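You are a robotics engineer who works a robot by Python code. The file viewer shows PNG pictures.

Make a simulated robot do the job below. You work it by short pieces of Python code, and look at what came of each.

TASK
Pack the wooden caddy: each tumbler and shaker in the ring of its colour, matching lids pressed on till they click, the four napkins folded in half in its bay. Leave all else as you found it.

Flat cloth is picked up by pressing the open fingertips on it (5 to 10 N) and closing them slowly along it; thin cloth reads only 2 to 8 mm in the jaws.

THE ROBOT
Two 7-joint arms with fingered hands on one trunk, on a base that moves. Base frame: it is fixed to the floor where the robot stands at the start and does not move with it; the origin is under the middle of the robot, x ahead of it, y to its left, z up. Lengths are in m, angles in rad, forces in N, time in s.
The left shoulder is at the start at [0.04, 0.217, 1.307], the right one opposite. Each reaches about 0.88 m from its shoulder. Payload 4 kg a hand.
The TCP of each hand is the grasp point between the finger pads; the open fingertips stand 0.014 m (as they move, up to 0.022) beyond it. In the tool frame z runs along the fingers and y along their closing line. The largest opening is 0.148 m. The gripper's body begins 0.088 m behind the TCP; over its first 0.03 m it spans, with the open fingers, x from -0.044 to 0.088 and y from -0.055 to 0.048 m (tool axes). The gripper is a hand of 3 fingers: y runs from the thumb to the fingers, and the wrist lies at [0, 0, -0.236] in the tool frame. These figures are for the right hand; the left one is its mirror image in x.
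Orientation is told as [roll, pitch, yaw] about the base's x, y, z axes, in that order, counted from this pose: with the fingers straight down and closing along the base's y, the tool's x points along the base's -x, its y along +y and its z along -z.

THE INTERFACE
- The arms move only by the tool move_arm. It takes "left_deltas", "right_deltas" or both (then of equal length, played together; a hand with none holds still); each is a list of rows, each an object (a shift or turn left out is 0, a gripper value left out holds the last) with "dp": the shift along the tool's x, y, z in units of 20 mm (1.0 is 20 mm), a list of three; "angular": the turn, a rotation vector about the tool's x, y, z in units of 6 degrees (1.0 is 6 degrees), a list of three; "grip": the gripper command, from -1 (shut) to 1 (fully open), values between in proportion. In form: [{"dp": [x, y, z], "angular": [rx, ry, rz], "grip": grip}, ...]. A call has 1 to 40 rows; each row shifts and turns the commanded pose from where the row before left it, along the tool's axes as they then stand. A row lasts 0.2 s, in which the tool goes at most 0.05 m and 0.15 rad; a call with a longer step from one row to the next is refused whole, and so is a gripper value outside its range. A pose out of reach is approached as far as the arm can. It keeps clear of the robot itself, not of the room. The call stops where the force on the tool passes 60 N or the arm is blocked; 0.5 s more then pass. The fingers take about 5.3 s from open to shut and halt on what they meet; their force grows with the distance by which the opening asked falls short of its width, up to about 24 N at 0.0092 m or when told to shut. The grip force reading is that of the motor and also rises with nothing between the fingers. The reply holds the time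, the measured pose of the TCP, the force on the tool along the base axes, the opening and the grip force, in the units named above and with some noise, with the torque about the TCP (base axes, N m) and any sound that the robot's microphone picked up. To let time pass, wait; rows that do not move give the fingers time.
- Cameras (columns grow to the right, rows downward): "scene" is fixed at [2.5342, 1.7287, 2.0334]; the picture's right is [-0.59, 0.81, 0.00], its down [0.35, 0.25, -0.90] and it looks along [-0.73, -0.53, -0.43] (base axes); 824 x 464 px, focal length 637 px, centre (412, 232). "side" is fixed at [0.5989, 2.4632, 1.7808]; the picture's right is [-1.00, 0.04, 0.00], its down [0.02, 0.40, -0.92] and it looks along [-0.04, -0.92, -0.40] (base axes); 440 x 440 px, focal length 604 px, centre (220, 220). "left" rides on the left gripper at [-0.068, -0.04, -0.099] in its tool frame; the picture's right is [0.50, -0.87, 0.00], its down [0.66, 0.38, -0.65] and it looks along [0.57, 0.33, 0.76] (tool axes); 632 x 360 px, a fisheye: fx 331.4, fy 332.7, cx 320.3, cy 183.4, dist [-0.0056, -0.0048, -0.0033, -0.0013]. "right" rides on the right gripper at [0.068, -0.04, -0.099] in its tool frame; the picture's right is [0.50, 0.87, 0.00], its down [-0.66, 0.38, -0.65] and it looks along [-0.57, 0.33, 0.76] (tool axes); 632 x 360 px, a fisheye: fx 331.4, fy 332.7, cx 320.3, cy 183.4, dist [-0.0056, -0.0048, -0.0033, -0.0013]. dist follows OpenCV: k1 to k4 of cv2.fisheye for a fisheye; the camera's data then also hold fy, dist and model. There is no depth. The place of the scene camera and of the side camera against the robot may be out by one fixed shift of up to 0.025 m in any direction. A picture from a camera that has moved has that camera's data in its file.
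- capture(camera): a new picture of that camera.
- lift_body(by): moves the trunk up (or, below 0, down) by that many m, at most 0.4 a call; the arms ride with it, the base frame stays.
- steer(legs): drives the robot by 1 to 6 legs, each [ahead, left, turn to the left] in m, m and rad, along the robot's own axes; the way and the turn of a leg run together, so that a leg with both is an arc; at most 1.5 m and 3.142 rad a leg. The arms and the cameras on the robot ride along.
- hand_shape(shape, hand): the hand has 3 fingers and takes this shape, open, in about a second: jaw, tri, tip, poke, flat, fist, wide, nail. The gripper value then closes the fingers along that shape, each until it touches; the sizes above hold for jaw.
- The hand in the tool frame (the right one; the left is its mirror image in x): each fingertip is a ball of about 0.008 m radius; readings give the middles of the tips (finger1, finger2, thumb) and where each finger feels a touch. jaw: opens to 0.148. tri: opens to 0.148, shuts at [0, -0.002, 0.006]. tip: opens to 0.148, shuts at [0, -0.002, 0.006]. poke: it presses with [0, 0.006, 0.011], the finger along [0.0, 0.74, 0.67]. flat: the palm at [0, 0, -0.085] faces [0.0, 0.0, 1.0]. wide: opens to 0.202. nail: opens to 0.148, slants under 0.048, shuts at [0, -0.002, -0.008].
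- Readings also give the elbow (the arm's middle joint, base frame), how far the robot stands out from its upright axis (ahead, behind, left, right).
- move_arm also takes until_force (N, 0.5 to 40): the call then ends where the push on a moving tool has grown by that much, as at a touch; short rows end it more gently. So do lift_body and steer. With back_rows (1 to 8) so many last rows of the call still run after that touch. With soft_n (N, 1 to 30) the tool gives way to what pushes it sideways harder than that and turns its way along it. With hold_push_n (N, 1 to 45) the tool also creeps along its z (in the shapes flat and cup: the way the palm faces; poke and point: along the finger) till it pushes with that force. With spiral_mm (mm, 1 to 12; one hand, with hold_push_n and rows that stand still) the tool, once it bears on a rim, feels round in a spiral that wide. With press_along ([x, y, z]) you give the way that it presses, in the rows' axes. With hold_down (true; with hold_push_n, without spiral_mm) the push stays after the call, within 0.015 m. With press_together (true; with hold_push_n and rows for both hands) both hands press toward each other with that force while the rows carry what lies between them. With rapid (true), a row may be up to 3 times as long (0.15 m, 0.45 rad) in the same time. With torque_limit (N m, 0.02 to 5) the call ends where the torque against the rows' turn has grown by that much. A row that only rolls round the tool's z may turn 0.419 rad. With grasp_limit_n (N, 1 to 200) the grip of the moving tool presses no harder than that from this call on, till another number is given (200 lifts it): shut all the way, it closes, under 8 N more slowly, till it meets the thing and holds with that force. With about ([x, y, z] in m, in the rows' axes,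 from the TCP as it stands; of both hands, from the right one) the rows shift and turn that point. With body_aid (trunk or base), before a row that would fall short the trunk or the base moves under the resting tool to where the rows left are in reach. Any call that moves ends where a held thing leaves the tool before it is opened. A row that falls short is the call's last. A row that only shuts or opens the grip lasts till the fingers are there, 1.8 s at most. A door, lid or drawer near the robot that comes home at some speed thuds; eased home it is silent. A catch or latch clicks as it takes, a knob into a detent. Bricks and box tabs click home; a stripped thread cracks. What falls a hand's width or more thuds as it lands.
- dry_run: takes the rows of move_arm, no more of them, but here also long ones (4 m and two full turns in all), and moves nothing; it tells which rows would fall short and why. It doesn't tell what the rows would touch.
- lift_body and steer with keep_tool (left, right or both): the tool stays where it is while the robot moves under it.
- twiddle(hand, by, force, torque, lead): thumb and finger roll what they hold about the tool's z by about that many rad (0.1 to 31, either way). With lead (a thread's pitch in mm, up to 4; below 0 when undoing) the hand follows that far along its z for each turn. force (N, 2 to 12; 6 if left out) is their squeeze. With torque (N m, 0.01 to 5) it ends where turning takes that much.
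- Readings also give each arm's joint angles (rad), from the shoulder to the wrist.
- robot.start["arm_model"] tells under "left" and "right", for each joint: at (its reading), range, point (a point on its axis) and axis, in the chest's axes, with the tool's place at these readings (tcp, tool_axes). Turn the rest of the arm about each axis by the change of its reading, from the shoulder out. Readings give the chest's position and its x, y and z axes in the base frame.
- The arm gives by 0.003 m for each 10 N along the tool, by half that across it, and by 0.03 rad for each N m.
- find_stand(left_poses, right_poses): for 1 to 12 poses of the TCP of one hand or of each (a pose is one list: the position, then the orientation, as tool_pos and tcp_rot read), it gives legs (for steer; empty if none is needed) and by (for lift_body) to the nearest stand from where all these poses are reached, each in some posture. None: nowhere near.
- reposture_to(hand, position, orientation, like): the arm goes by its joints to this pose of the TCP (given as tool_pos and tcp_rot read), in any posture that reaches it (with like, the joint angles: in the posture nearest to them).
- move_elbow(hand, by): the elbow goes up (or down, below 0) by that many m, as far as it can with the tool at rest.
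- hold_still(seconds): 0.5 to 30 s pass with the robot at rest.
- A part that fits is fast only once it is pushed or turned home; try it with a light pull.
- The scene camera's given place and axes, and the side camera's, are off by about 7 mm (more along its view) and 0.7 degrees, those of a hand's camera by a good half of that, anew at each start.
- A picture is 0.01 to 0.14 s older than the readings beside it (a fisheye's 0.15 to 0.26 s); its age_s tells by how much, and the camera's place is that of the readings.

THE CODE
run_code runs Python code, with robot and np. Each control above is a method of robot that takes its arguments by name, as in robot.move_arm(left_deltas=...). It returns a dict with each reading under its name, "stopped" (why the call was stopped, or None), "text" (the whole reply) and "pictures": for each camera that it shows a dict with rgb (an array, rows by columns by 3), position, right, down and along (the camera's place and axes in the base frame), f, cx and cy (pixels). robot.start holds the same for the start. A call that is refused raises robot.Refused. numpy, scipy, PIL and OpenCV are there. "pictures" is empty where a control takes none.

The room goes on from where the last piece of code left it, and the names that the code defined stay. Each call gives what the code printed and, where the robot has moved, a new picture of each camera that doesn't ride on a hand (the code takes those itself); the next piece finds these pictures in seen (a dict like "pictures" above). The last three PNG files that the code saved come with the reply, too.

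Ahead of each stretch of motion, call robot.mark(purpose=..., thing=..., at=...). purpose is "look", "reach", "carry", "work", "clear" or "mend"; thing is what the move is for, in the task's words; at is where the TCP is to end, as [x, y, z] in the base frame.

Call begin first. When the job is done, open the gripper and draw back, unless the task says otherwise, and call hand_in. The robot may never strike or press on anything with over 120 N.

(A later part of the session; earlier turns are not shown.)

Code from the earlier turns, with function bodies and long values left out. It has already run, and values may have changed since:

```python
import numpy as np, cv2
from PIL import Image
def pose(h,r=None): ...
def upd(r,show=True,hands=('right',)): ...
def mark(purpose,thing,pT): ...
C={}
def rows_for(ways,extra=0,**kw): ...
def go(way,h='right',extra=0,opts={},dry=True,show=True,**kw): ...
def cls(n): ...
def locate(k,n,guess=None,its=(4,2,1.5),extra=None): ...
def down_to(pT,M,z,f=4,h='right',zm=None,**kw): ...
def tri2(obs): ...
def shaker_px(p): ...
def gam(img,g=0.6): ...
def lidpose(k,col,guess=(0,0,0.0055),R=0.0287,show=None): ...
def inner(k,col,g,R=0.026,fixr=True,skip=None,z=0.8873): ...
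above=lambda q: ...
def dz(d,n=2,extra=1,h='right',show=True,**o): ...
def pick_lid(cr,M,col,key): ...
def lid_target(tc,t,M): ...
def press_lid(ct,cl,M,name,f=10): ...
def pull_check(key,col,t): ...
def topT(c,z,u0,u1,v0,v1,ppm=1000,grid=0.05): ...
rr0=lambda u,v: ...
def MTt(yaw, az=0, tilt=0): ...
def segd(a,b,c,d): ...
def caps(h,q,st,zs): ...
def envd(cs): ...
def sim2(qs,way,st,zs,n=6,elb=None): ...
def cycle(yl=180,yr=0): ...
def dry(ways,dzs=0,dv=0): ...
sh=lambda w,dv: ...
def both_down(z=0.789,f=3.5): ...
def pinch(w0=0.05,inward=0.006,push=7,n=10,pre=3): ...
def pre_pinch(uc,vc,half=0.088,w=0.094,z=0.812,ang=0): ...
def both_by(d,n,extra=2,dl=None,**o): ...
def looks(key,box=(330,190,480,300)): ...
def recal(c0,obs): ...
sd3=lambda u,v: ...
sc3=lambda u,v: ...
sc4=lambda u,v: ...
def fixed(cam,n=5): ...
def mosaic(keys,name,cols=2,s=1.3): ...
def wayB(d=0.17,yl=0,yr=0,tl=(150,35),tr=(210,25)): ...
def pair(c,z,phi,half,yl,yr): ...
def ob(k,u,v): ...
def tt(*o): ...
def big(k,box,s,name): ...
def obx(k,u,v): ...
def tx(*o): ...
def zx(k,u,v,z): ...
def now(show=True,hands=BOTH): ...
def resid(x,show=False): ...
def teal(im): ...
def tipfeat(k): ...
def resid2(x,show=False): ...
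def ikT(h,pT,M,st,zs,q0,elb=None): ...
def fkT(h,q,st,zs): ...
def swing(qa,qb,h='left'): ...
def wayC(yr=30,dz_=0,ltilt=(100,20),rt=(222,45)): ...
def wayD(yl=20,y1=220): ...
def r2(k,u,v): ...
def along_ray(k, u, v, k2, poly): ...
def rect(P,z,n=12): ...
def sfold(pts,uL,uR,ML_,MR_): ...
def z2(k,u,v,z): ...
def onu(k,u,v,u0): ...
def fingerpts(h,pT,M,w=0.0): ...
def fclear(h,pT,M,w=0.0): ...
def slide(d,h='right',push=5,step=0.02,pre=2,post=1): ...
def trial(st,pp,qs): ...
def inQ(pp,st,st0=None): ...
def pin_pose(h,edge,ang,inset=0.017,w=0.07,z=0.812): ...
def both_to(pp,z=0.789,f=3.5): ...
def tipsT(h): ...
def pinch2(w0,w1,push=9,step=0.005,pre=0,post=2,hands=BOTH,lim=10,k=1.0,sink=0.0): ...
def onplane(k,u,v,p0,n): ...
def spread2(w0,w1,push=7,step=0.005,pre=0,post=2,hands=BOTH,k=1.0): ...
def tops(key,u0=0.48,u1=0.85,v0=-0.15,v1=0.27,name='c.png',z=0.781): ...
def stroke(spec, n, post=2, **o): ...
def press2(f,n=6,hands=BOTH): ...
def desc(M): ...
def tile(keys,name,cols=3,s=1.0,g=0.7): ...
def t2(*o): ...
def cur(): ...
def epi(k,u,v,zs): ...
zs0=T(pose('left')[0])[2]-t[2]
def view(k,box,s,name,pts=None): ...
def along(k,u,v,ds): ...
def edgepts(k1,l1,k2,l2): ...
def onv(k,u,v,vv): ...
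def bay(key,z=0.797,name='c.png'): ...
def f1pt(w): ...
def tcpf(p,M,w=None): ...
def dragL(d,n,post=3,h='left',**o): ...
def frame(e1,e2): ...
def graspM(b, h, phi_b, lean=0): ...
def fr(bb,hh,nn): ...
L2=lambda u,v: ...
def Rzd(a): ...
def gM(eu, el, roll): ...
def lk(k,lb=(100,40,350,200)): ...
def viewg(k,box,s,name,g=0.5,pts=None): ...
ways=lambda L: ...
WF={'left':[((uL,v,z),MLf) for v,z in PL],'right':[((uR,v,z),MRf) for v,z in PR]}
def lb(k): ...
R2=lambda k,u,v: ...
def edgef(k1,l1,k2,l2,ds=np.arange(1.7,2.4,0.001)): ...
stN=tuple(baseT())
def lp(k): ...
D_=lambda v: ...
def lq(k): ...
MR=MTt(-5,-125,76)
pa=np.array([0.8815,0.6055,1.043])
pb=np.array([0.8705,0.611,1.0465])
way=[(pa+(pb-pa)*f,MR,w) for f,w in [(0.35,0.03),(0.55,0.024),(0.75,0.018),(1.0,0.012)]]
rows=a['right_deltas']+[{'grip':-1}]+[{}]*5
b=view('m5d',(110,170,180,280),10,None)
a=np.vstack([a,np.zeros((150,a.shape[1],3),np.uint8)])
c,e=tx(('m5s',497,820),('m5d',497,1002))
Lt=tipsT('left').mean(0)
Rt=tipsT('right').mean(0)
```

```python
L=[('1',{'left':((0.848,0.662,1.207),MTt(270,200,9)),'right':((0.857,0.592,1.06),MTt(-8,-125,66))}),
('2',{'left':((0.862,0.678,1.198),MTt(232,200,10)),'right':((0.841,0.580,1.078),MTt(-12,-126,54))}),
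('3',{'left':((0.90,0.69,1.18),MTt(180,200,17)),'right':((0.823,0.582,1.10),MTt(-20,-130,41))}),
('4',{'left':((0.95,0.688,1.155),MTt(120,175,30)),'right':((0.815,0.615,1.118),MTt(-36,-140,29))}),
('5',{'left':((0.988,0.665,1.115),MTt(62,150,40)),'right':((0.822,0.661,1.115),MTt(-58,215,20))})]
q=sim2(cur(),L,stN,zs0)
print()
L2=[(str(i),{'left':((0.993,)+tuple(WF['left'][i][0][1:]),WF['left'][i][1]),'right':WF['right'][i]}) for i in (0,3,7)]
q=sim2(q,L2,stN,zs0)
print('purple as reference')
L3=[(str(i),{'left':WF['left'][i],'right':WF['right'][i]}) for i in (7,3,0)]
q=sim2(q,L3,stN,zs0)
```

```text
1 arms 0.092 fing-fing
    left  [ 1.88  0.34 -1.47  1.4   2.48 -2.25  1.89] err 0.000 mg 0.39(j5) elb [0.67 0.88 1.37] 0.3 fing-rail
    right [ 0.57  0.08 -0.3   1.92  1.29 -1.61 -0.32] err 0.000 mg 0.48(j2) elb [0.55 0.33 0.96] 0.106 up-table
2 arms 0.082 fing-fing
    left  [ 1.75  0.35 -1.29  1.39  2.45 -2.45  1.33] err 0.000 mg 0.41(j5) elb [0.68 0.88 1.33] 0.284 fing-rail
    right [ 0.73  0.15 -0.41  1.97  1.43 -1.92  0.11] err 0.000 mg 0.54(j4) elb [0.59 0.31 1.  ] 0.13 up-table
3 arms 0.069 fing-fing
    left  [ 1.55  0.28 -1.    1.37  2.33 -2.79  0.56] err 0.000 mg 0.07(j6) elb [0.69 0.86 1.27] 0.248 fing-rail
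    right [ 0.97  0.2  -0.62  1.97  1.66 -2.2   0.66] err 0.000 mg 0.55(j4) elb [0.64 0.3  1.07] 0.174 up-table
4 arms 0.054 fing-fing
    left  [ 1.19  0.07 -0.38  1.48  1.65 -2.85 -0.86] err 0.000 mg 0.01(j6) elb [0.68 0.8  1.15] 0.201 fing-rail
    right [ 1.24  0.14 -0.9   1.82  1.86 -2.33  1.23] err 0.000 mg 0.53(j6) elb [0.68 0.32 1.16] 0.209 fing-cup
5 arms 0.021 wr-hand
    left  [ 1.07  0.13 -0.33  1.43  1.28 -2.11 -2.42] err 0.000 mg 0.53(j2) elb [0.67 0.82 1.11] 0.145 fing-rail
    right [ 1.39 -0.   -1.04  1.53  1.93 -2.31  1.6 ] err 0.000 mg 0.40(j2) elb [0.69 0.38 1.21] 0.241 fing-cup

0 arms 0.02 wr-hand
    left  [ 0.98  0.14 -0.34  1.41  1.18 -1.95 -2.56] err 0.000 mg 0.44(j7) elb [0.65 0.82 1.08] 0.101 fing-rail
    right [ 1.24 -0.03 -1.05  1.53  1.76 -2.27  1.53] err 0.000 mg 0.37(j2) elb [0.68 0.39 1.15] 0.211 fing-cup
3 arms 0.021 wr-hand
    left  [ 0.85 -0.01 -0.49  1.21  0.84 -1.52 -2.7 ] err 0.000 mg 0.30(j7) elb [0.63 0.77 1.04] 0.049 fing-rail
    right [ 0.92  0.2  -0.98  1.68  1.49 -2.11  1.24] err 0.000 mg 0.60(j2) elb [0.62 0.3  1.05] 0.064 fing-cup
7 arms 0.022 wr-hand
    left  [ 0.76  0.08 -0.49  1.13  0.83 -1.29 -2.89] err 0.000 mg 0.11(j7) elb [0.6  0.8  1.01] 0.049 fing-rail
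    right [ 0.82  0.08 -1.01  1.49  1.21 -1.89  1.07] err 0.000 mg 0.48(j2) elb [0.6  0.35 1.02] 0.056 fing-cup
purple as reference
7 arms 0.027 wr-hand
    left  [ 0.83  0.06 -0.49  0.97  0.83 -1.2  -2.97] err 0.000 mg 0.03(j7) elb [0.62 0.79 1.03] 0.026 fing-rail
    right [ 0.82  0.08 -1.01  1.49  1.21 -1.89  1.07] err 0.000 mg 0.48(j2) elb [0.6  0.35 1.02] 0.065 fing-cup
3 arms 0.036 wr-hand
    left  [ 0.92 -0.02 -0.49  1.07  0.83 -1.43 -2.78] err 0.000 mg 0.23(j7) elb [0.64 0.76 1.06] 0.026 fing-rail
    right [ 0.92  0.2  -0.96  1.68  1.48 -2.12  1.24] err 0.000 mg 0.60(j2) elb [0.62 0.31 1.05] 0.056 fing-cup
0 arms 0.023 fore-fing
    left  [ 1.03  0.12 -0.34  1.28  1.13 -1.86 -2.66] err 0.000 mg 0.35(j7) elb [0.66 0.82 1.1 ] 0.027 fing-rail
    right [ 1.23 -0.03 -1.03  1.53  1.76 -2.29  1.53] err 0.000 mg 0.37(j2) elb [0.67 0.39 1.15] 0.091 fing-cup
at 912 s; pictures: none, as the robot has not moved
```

```python
q5=sim2(cur(),L[:4],stN,zs0)
for ML,MRr in [(MTt(62,142,38),MTt(-58,212,22)),(MTt(62,148,35),MTt(-58,212,22))]:
    print('---')
    L2=[('5',{'left':((0.988,0.665,1.115),ML),'right':((0.822,0.661,1.115),MRr)})]+[(str(i),{'left':((0.993,)+tuple(WF['left'][i][0][1:]),ML),'right':(WF['right'][i][0],MRr)}) for i in (0,3,7)]+[('end',{'left':((0.993,0.64,0.848),ML),'right':((0.821,0.63,0.838),MRr)})]
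    q=sim2(q5,L2,stN,zs0)
    print(fclear('left',(0.993,0.64,0.848),ML,0.02),fclear('right',(0.821,0.63,0.838),MRr,0.02))
```

```text
1 arms 0.092 fing-fing
    left  [ 1.88  0.34 -1.47  1.4   2.48 -2.25  1.89] err 0.000 mg 0.39(j5) elb [0.67 0.88 1.37] 0.3 fing-rail
    right [ 0.57  0.08 -0.3   1.92  1.29 -1.61 -0.32] err 0.000 mg 0.48(j2) elb [0.55 0.33 0.96] 0.106 up-table
2 arms 0.082 fing-fing
    left  [ 1.75  0.35 -1.29  1.39  2.45 -2.45  1.33] err 0.000 mg 0.41(j5) elb [0.68 0.88 1.33] 0.284 fing-rail
    right [ 0.73  0.15 -0.41  1.97  1.43 -1.92  0.11] err 0.000 mg 0.54(j4) elb [0.59 0.31 1.  ] 0.13 up-table
3 arms 0.069 fing-fing
    left  [ 1.55  0.28 -1.    1.37  2.33 -2.79  0.56] err 0.000 mg 0.07(j6) elb [0.69 0.86 1.27] 0.248 fing-rail
    right [ 0.97  0.2  -0.62  1.97  1.66 -2.2   0.66] err 0.000 mg 0.55(j4) elb [0.64 0.3  1.07] 0.174 up-table
4 arms 0.054 fing-fing
    left  [ 1.19  0.07 -0.38  1.48  1.65 -2.85 -0.86] err 0.000 mg 0.01(j6) elb [0.68 0.8  1.15] 0.201 fing-rail
    right [ 1.24  0.14 -0.9   1.82  1.86 -2.33  1.23] err 0.000 mg 0.53(j6) elb [0.68 0.32 1.16] 0.209 fing-cup
---
5 arms 0.033 fore-fing
    left  [ 1.1   0.1  -0.25  1.34  1.36 -2.17 -2.43] err 0.000 mg 0.50(j2) elb [0.67 0.81 1.12] 0.144 fing-rail
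    right [ 1.38  0.   -1.04  1.58  1.89 -2.31  1.62] err 0.000 mg 0.40(j2) elb [0.69 0.38 1.2 ] 0.241 fing-cup
0 arms 0.032 fore-cam
    left  [ 1.01  0.1  -0.25  1.33  1.25 -2.03 -2.56] err 0.000 mg 0.45(j7) elb [0.66 0.81 1.09] 0.1 fing-rail
    right [ 1.22 -0.02 -1.04  1.59  1.7  -2.26  1.54] err 0.000 mg 0.39(j2) elb [0.67 0.38 1.14] 0.211 fing-cup
3 arms 0.036 fore-fing
    left  [ 0.87 -0.04 -0.38  1.14  0.91 -1.58 -2.74] err 0.000 mg 0.27(j7) elb [0.63 0.76 1.04] 0.046 fing-rail
    right [ 0.9   0.22 -0.98  1.73  1.41 -2.07  1.24] err 0.000 mg 0.62(j2) elb [0.62 0.3  1.04] 0.064 fing-cup
7 arms 0.049 fing-fing
    left  [ 0.79  0.04 -0.38  1.04  0.91 -1.36 -2.95] err 0.000 mg 0.06(j7) elb [0.61 0.79 1.02] 0.045 cam-rail
    right [ 0.8   0.1  -1.03  1.54  1.14 -1.85  1.08] err 0.000 mg 0.50(j2) elb [0.6  0.34 1.01] 0.055 fing-cup
end arms 0.05 fing-fing
    left  [ 0.78  0.08 -0.39  1.02  0.95 -1.31 -2.99] err 0.000 mg 0.01(j7) elb [0.61 0.8  1.02] 0.045 cam-rail
    right [ 0.78  0.07 -1.04  1.48  1.09 -1.8   1.05] err 0.000 mg 0.47(j2) elb [0.59 0.35 1.01] 0.061 hand-table
[(0.0145, 'outer'), (0.0366, 'floor')] [(0.0104, 'near'), (0.0262, 'floor')]
---
5 arms 0.023 fore-fing
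    left  [ 1.12  0.09 -0.3   1.33  1.33 -2.22 -2.39] err 0.000 mg 0.49(j2) elb [0.67 0.81 1.13] 0.145 fing-rail
    right [ 1.38  0.   -1.04  1.58  1.89 -2.31  1.62] err 0.000 mg 0.40(j2) elb [0.69 0.38 1.2 ] 0.241 fing-cup
0 arms 0.023 fore-fing
    left  [ 1.04  0.1  -0.31  1.32  1.22 -2.07 -2.51] err 0.000 mg 0.50(j7) elb [0.66 0.81 1.1 ] 0.101 fing-rail
    right [ 1.22 -0.02 -1.04  1.59  1.7  -2.26  1.54] err 0.000 mg 0.39(j2) elb [0.67 0.38 1.14] 0.211 fing-cup
3 arms 0.027 fore-hand
    left  [ 0.91 -0.04 -0.46  1.12  0.89 -1.61 -2.66] err 0.000 mg 0.34(j7) elb [0.64 0.76 1.05] 0.046 fing-rail
    right [ 0.9   0.22 -0.98  1.73  1.41 -2.07  1.24] err 0.000 mg 0.62(j2) elb [0.62 0.3  1.04] 0.064 fing-cup
7 arms 0.041 wr-hand
    left  [ 0.82  0.05 -0.47  1.04  0.87 -1.39 -2.85] err 0.000 mg 0.15(j7) elb [0.62 0.79 1.03] 0.046 cam-rail
    right [ 0.8   0.1  -1.03  1.54  1.14 -1.85  1.08] err 0.000 mg 0.50(j2) elb [0.6  0.34 1.01] 0.055 fing-cup
end arms 0.042 fore-wr
    left  [ 0.8   0.08 -0.46  1.02  0.88 -1.35 -2.9 ] err 0.000 mg 0.10(j7) elb [0.61 0.8  1.02] 0.046 cam-rail
    right [ 0.78  0.07 -1.04  1.48  1.09 -1.8   1.05] err 0.000 mg 0.47(j2) elb [0.59 0.35 1.01] 0.061 hand-table
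[(0.017, 'outer'), (0.0378, 'floor')] [(0.0104, 'near'), (0.0262, 'floor')]
at 912 s; pictures: none, as the robot has not moved
```

```python
MLp=MTt(64,146,37); MRp=MTt(-58,213,21)
L[4]=('5',{'left':((0.988,0.664,1.115),MLp),'right':((0.822,0.660,1.115),MRp)})
for wm in (0.55,0.6,0.65,0.7):
    a=rows_for(ways(L),0,vmax=0.08,wmax=wm); print(wm,len(a['left_deltas']))
    if len(a['left_deltas'])<=40: break
d=robot.dry_run(**a); print(d['text'])
```

```text
0.55 39
every row is in reach
left fingertips at the last pose, as now bent (base frame): [[0.886, 0.805, 1.104], [0.882, 0.791, 1.107], [0.89, 0.796, 1.112]]
right fingertips at the last pose, as now bent (base frame): [[0.721, 0.782, 1.109], [0.727, 0.769, 1.109], [0.718, 0.769, 1.105]]
at 912 s; pictures: scene, side
```

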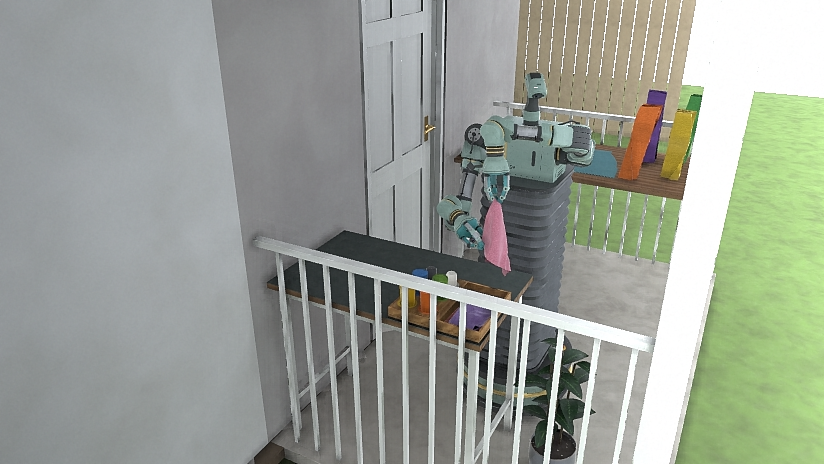

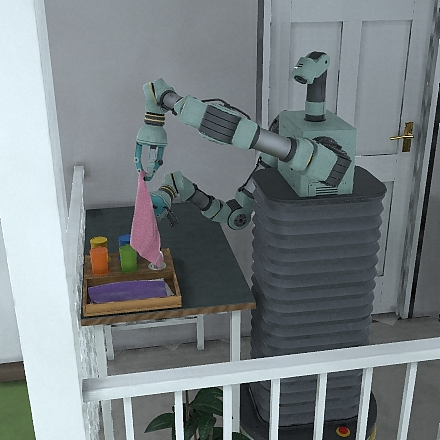

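```python
mark('carry','pink napkin',(0.988,0.664,1.115))
upd(robot.move_arm(**a),True,('left','right'))
looks('n0',(400,150,600,297))
a1=view('n0d',(75,180,190,320),8,None); b1=view('n0s',(440,200,530,340),8,None)
Image.fromarray(np.hstack([a1,b1])).save('c.png')
view('n0r',(0,0,632,360),2,None);view('n0l',(0,0,632,360),2,None)
print(tipsT('left').mean(0),tipsT('right').mean(0))
```

```text
t 920.9 stopped: None | base [0.2059, 0.6116, 0.125] chest z 1.2582
  left T [0.9876 0.6646 1.1142] rpy [-36.7   4.6  62.5] F [2.3, 0.5, 1.9] M [0.03, 0.46, -0.13] w 0.0 gf 10.0 q [1.18, 0.272, -0.599, 1.381, 1.464, -1.951, -2.297] elb [0.67 0.87 1.14]
  right T [0.8223 0.6596 1.115 ] rpy [ 20.9   0.2 -58.1] F [-0.3, -0.6, 0.4] M [0.11, -0.01, 0.04] w 0.0 gf 9.6 q [1.4, 0.021, -1.068, 1.581, 1.922, -2.286, 1.618] elb [0.69 0.37 1.21]
  extra {"left joints allow a turn about the tool's z of": [0.698, -5.411], "right joints allow a turn about the tool's z of": [1.571, -4.887], 'stops so far': '1, the hardest at 64 N'}
[0.9911 0.6634 1.107 ] [0.8259 0.6622 1.1085]
at 921 s; pictures: scene, side, a.png, b.png, c.png
```

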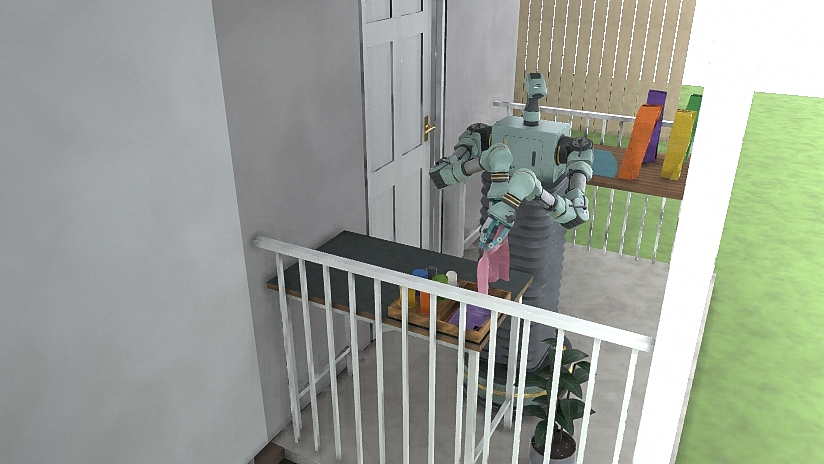

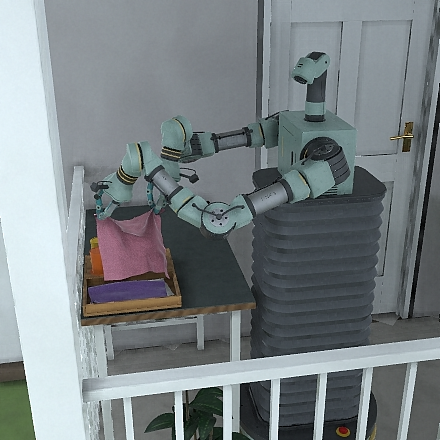

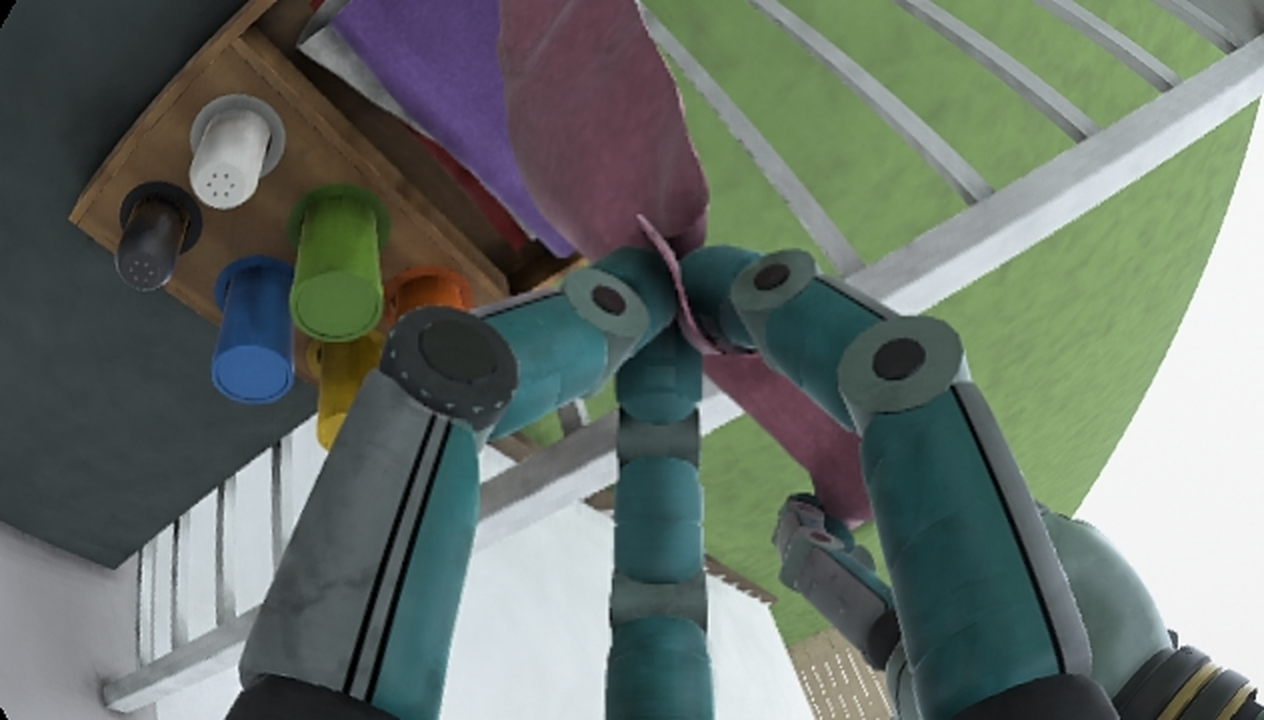

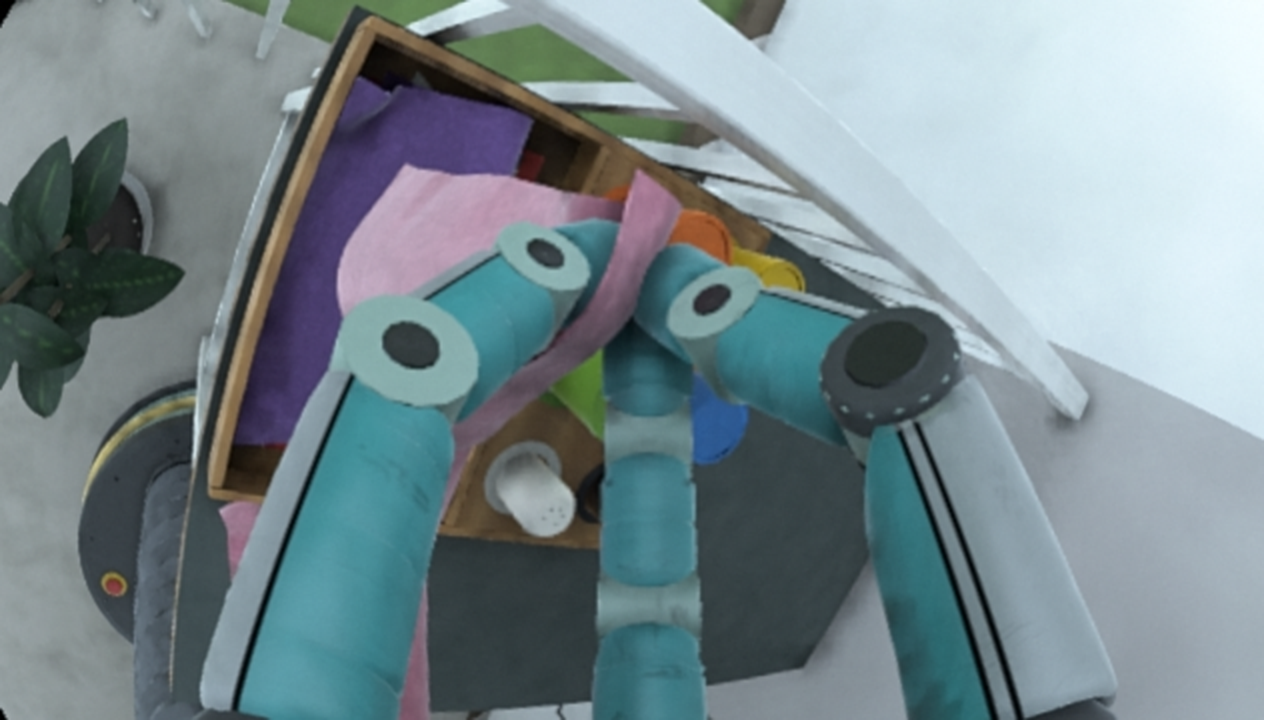

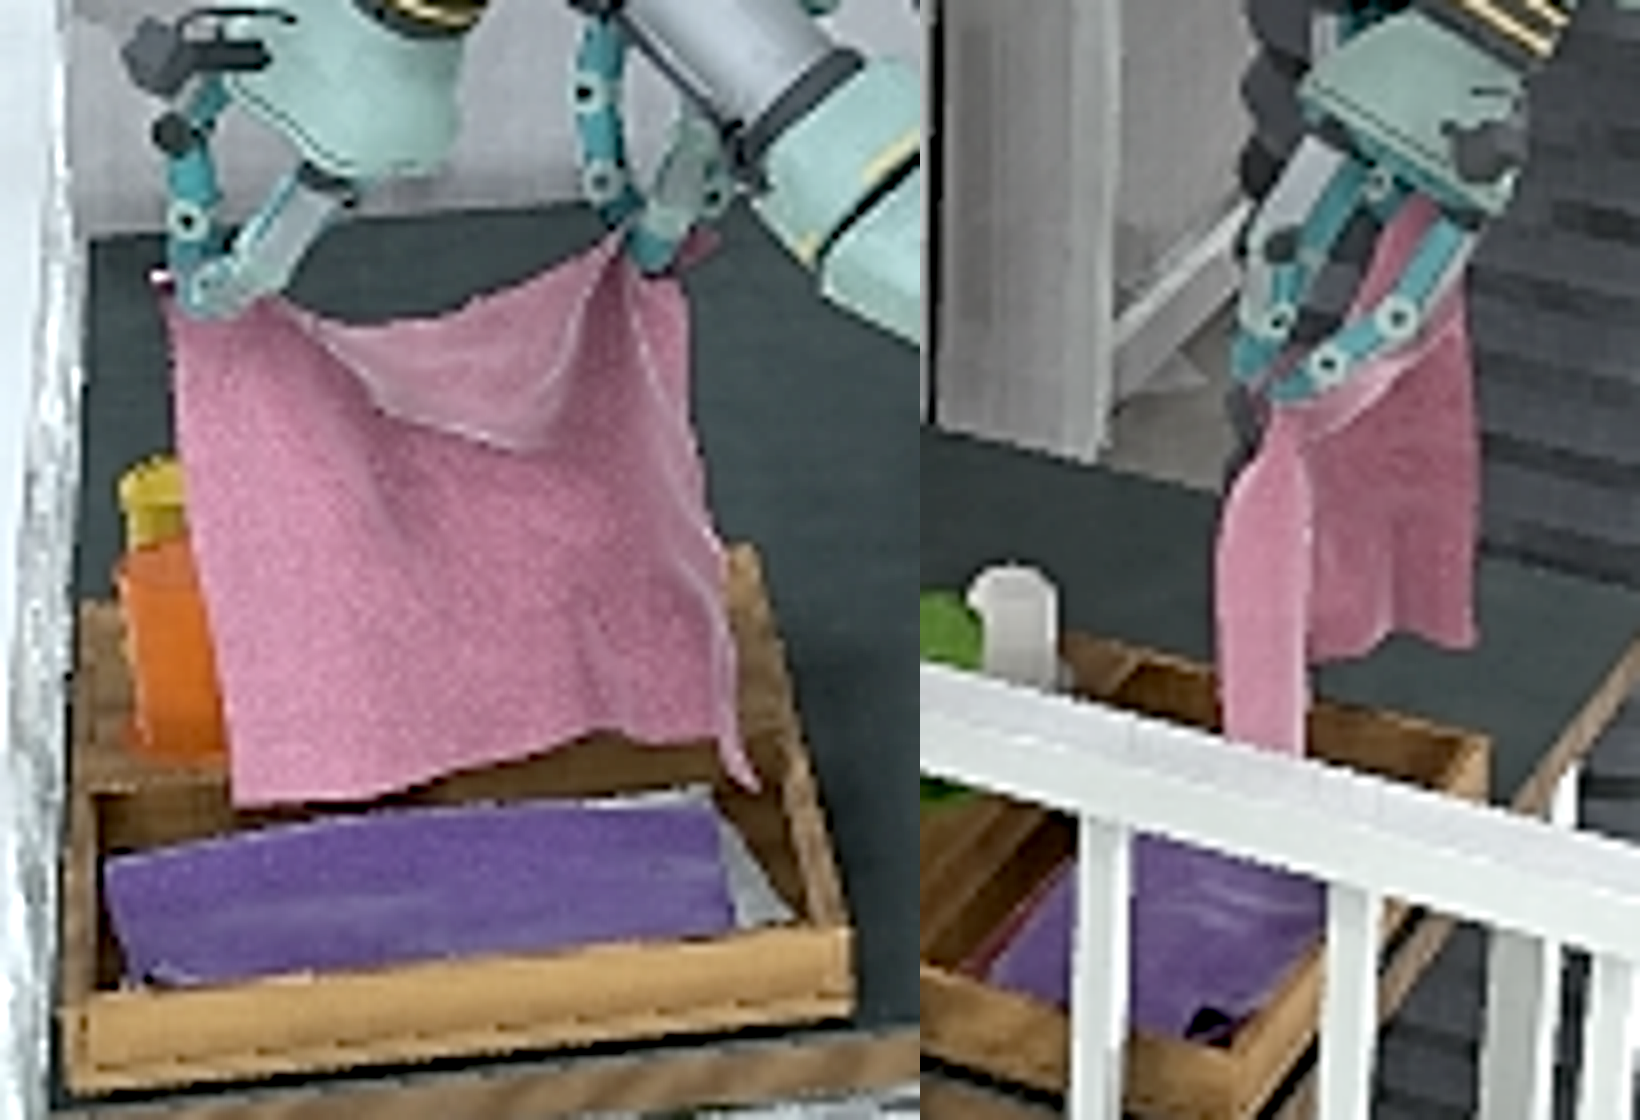

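```python
top=[(155,275),(200,300),(262,298),(310,318),(350,330),(440,312),(530,275),(620,232),(655,255),(715,238)]
P=np.array([onv('n0d',u,v,0.663) for u,v in top]); print(P)
low=[(235,803),(400,790),(610,733),(720,735),(755,790)]
print(np.array([onv('n0d',u,v,0.663) for u,v in low]))
print(np.array([onv('n0d',u,v,0.663) for u,v in [(300,320),(380,405),(520,447),(570,360)]]))
print('near low corner',tx(('n0d',755,790),('n0s',1475-920,645)))
print('far low corner',tx(('n0d',235,803),('n0l',405,165)))
print('far top corner',tx(('n0d',155,275),('n0l',638,172)),tx(('n0d',155,275),('n0l',682,210)))
print('near top corner',tx(('n0d',715,238),('n0r',640,216)))
print('near low corner',tx(('n0d',755,790),('n0l',222,508)))
view('n0l',(150,40,400,290),4,'a.png')
Image.fromarray(view('n0d',(85,195,175,290),12,None)).save('b.png')
```

```text
[[1.011 0.663 1.106]
 [0.996 0.663 1.095]
 [0.973 0.663 1.094]
 [0.956 0.663 1.084]
 [0.942 0.663 1.078]
 [0.908 0.663 1.083]
 [0.874 0.663 1.095]
 [0.839 0.663 1.11 ]
 [0.827 0.663 1.099]
 [0.804 0.663 1.104]]
[[0.999 0.663 0.883]
 [0.936 0.663 0.882]
 [0.853 0.663 0.899]
 [0.81  0.663 0.894]
 [0.798 0.663 0.868]]
[[0.96  0.663 1.084]
 [0.933 0.663 1.047]
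 [0.881 0.663 1.025]
 [0.861 0.663 1.059]]
near low corner ([0.801, 0.699, 0.888], 0.2)
far low corner ([0.999, 0.654, 0.878], 0.6)
far top corner ([1.01, 0.677, 1.112], 0.1) ([1.01, 0.659, 1.104], 2.0)
near top corner ([0.803, 0.667, 1.105], 3.6)
near low corner ([0.799, 0.696, 0.887], 1.4)
at 921 s; pictures: a.png, b.png
```

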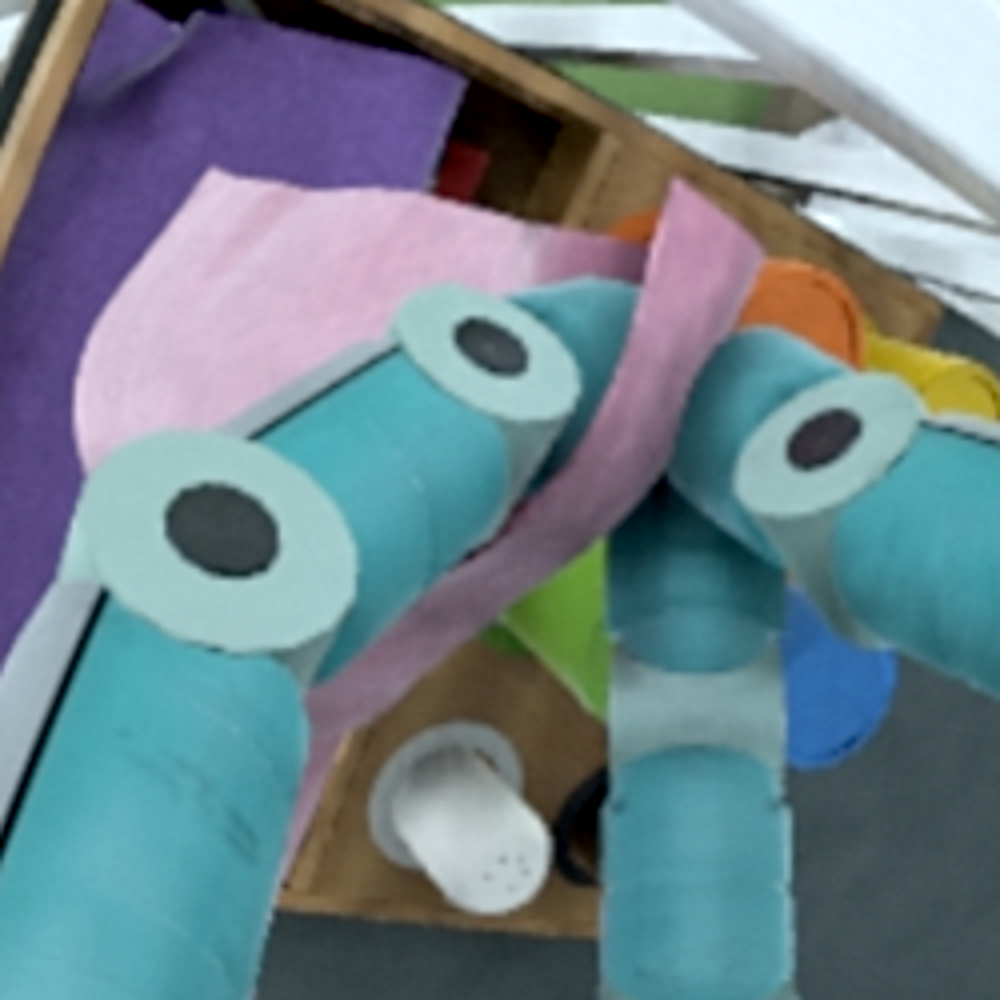

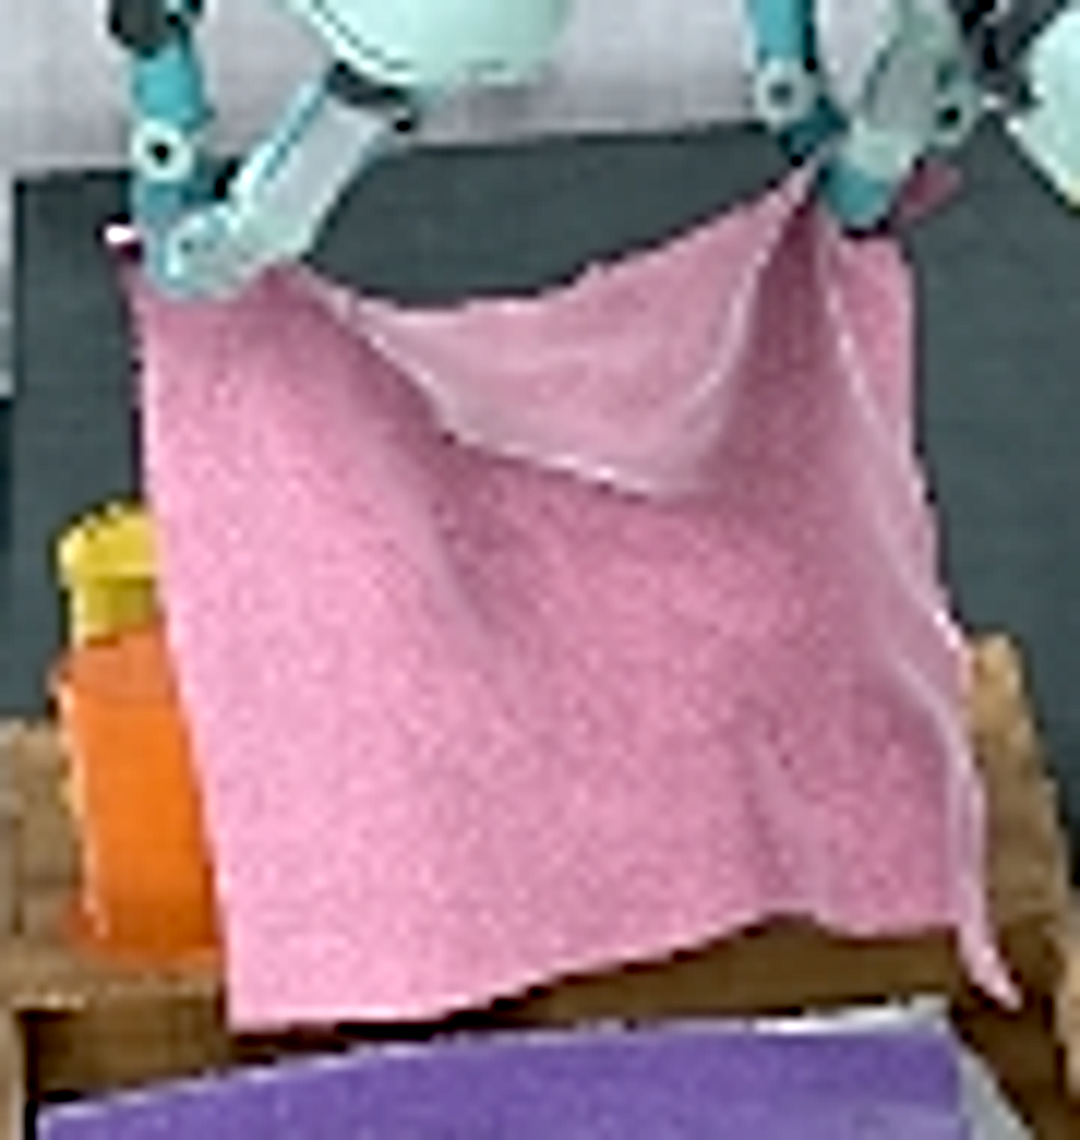

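```python
MLp=MTt(63,149,39); MRp=MTt(-58,214,20)
wy={'left':[((1.014,0.660,1.088),MLp)],'right':[((0.821,0.661,1.080),MRp)]}
mark('carry','pink napkin',(1.014,0.660,1.088))
go(wy,vmax=0.04,extra=2)
looks('n1',(400,150,600,297))
a1=view('n1d',(75,180,190,320),8,None); b1=view('n1s',(440,200,530,340),8,None)
Image.fromarray(np.hstack([a1,b1])).save('c.png')
view('n1r',(0,0,632,360),2,None);view('n1l',(0,0,632,360),2,None)
print(tipsT('left').mean(0),tipsT('right').mean(0))
```

```text
rows 7
t 923.0 stopped: None | base [0.2059, 0.6116, 0.125] chest z 1.2588
  left T [1.014  0.6599 1.0889] rpy [-39.1   2.7  62. ] F [2.5, 0.5, 1.6] M [0.01, 0.46, -0.14] w 0.0 gf 10.1 q [1.143, 0.229, -0.576, 1.288, 1.306, -1.801, -2.466] elb [0.67 0.85 1.13]
  right T [0.8206 0.6616 1.0795] rpy [ 19.8   0.7 -58.1] F [-0.7, -0.5, -0.1] M [0.09, -0.11, 0.02] w 0.0 gf 10.4 q [1.312, 0.014, -1.065, 1.583, 1.848, -2.276, 1.588] elb [0.68 0.37 1.18]
  extra {'left_mean force': [2.3, 0.22, 1.82], 'right_mean force': [-0.42, -0.28, 0.21], "left joints allow a turn about the tool's z of": [0.524, -3.84], "right joints allow a turn about the tool's z of": [1.571, -4.712], 'stops so far': '1, the hardest at 64 N'}
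[1.0178 0.6587 1.0819] [0.8241 0.6643 1.0729]
at 923 s; pictures: scene, side, a.png, b.png, c.png
```

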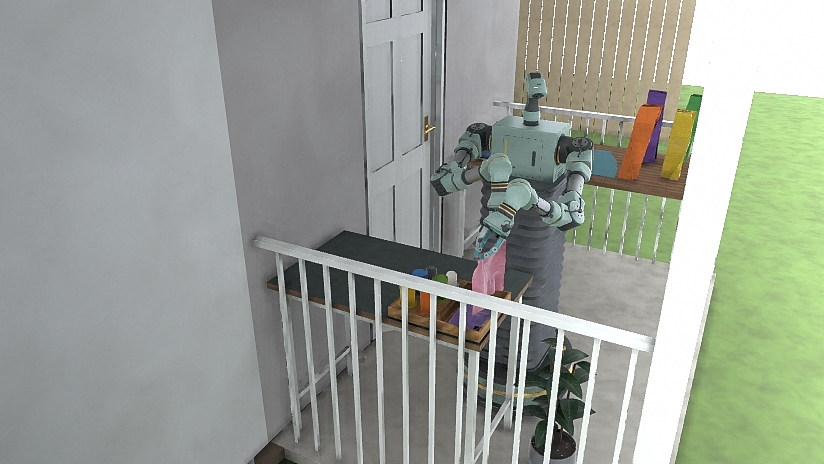

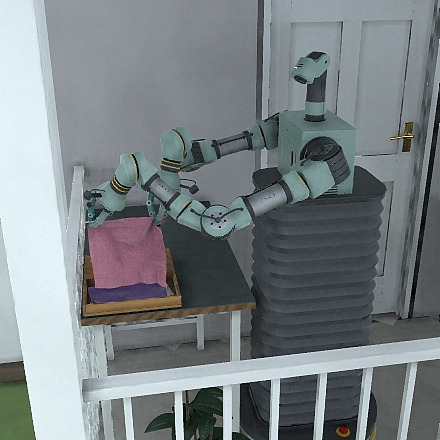

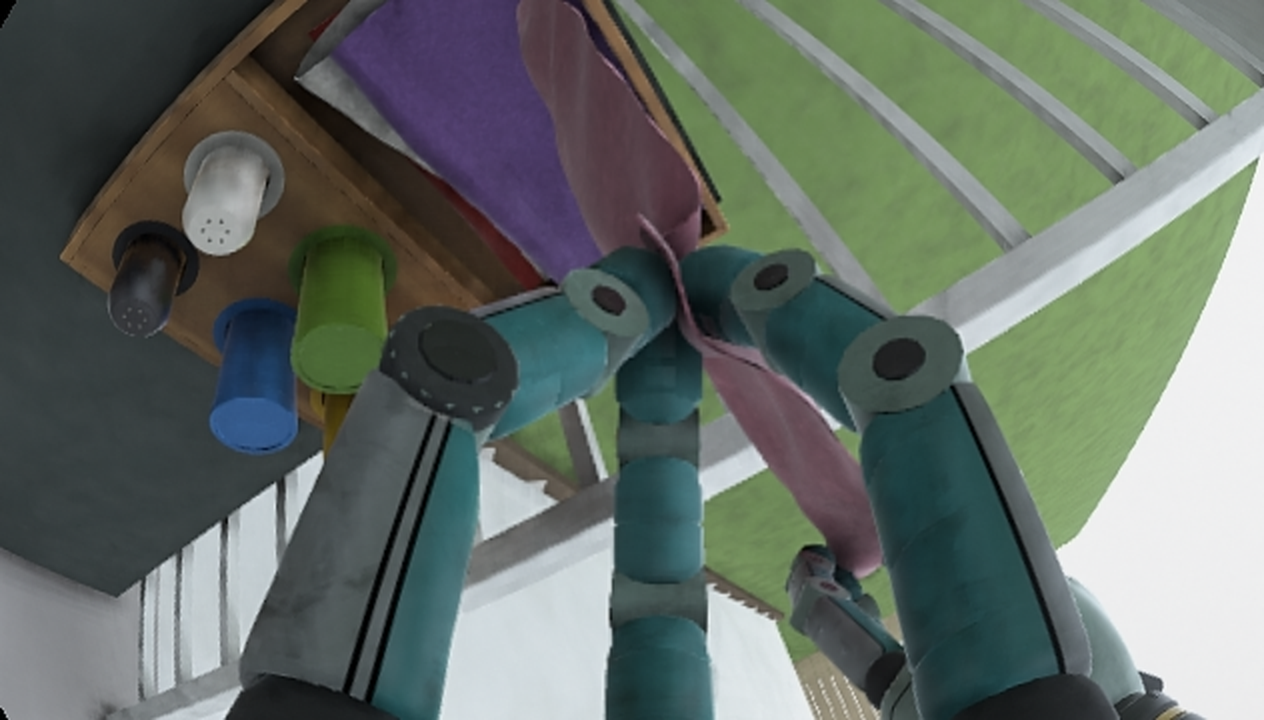

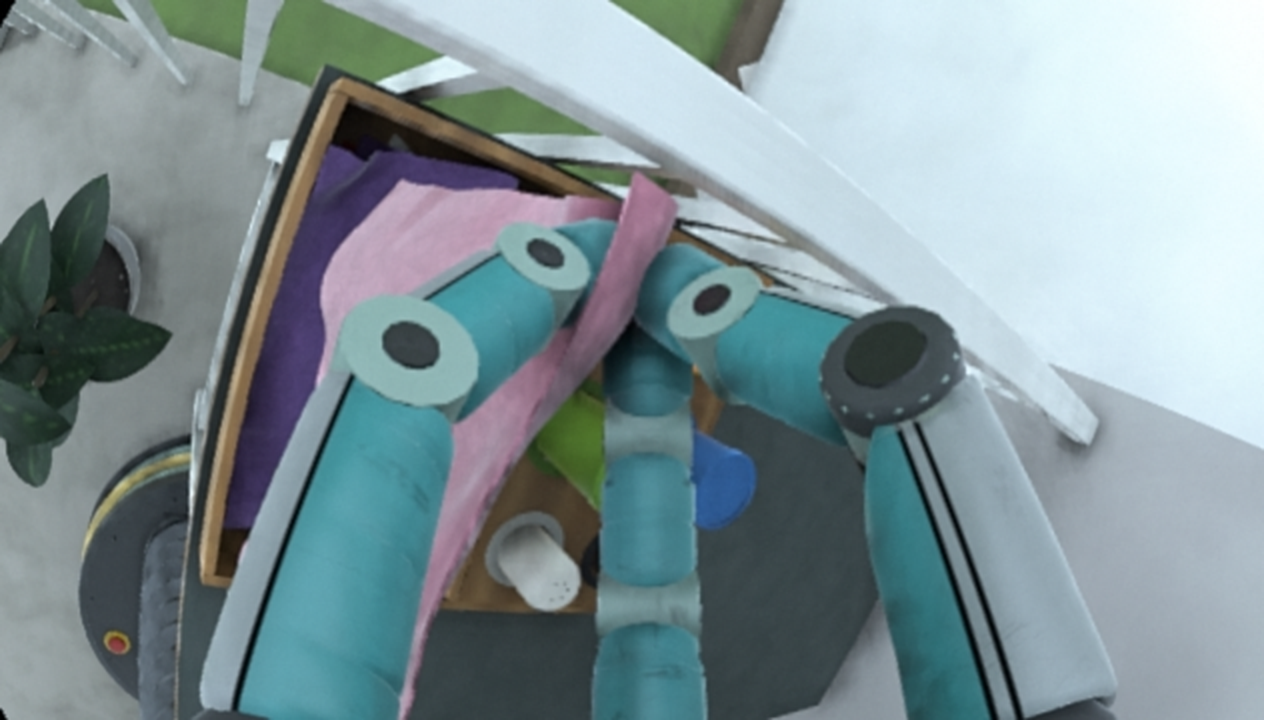

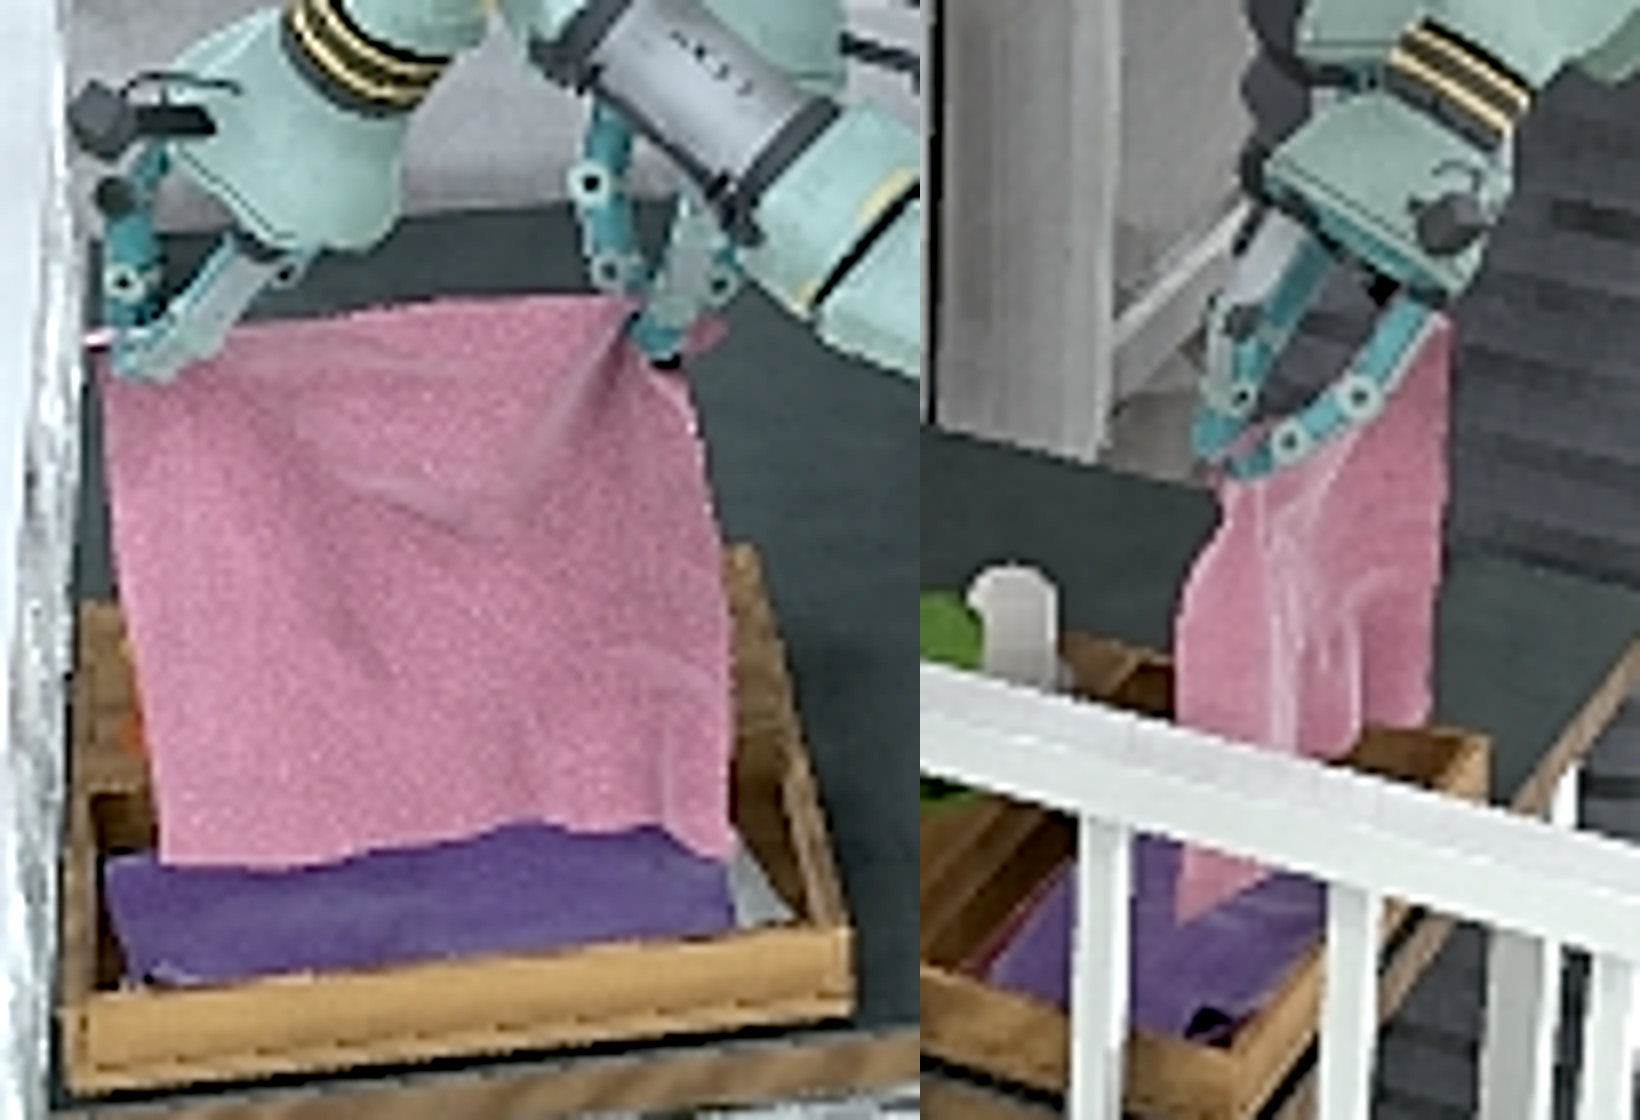

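```python
print('near low',tx(('n1d',728,860),('n1s',1422-920,724)))
print('far low',tx(('n1d',163,863),('n1s',1180-920,922)),tx(('n1d',163,863),('n1l',400,183)))
print(np.array([onv('n1d',u,v,0.66) for u,v in [(163,863),(290,868),(430,845),(530,822),(590,832),(660,825),(728,860)]]))
print(edgepts('n1l',[(360,220),(330,255),(321,295),(322,350)],'n1d',[(163,863),(290,868),(430,845),(530,822),(590,832),(660,825),(728,860)]))
print(edgepts('n1r',[(520,10),(545,0),(575,8),(620,60)],'n1d',[(163,863),(290,868),(430,845),(530,822),(590,832),(660,825),(728,860)]))
# stack corners
print('purple far fold',tx(('n0d',105,858),('n0l',533,120)))
print('purple near fold',tx(('n0d',715,797),('n0r',328,25)))
bay('n0',0.81)
```

```text
near low ([0.811, 0.68, 0.847], 0.0)
far low ([1.029, 0.654, 0.856], 0.2) ([1.029, 0.651, 0.853], 0.7)
[[1.029 0.66  0.858]
 [0.981 0.66  0.851]
 [0.926 0.66  0.855]
 [0.886 0.66  0.861]
 [0.863 0.66  0.854]
 [0.836 0.66  0.854]
 [0.809 0.66  0.836]]
[([1.004, 0.665, 0.857], 0.8), ([0.983, 0.674, 0.859], 0.7), ([0.963, 0.672, 0.858], 1.1), ([0.936, 0.662, 0.856], 0.9)]
[([0.834, 0.66, 0.853], 0.3), ([0.834, 0.673, 0.859], 1.1), ([0.843, 0.682, 0.867], 0.6), ([0.876, 0.687, 0.873], 0.4)]
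purple far fold ([1.037, 0.586, 0.896], 4.8)
purple near fold ([0.83, 0.572, 0.878], 33.0)
at 923 s; pictures: c.png
```

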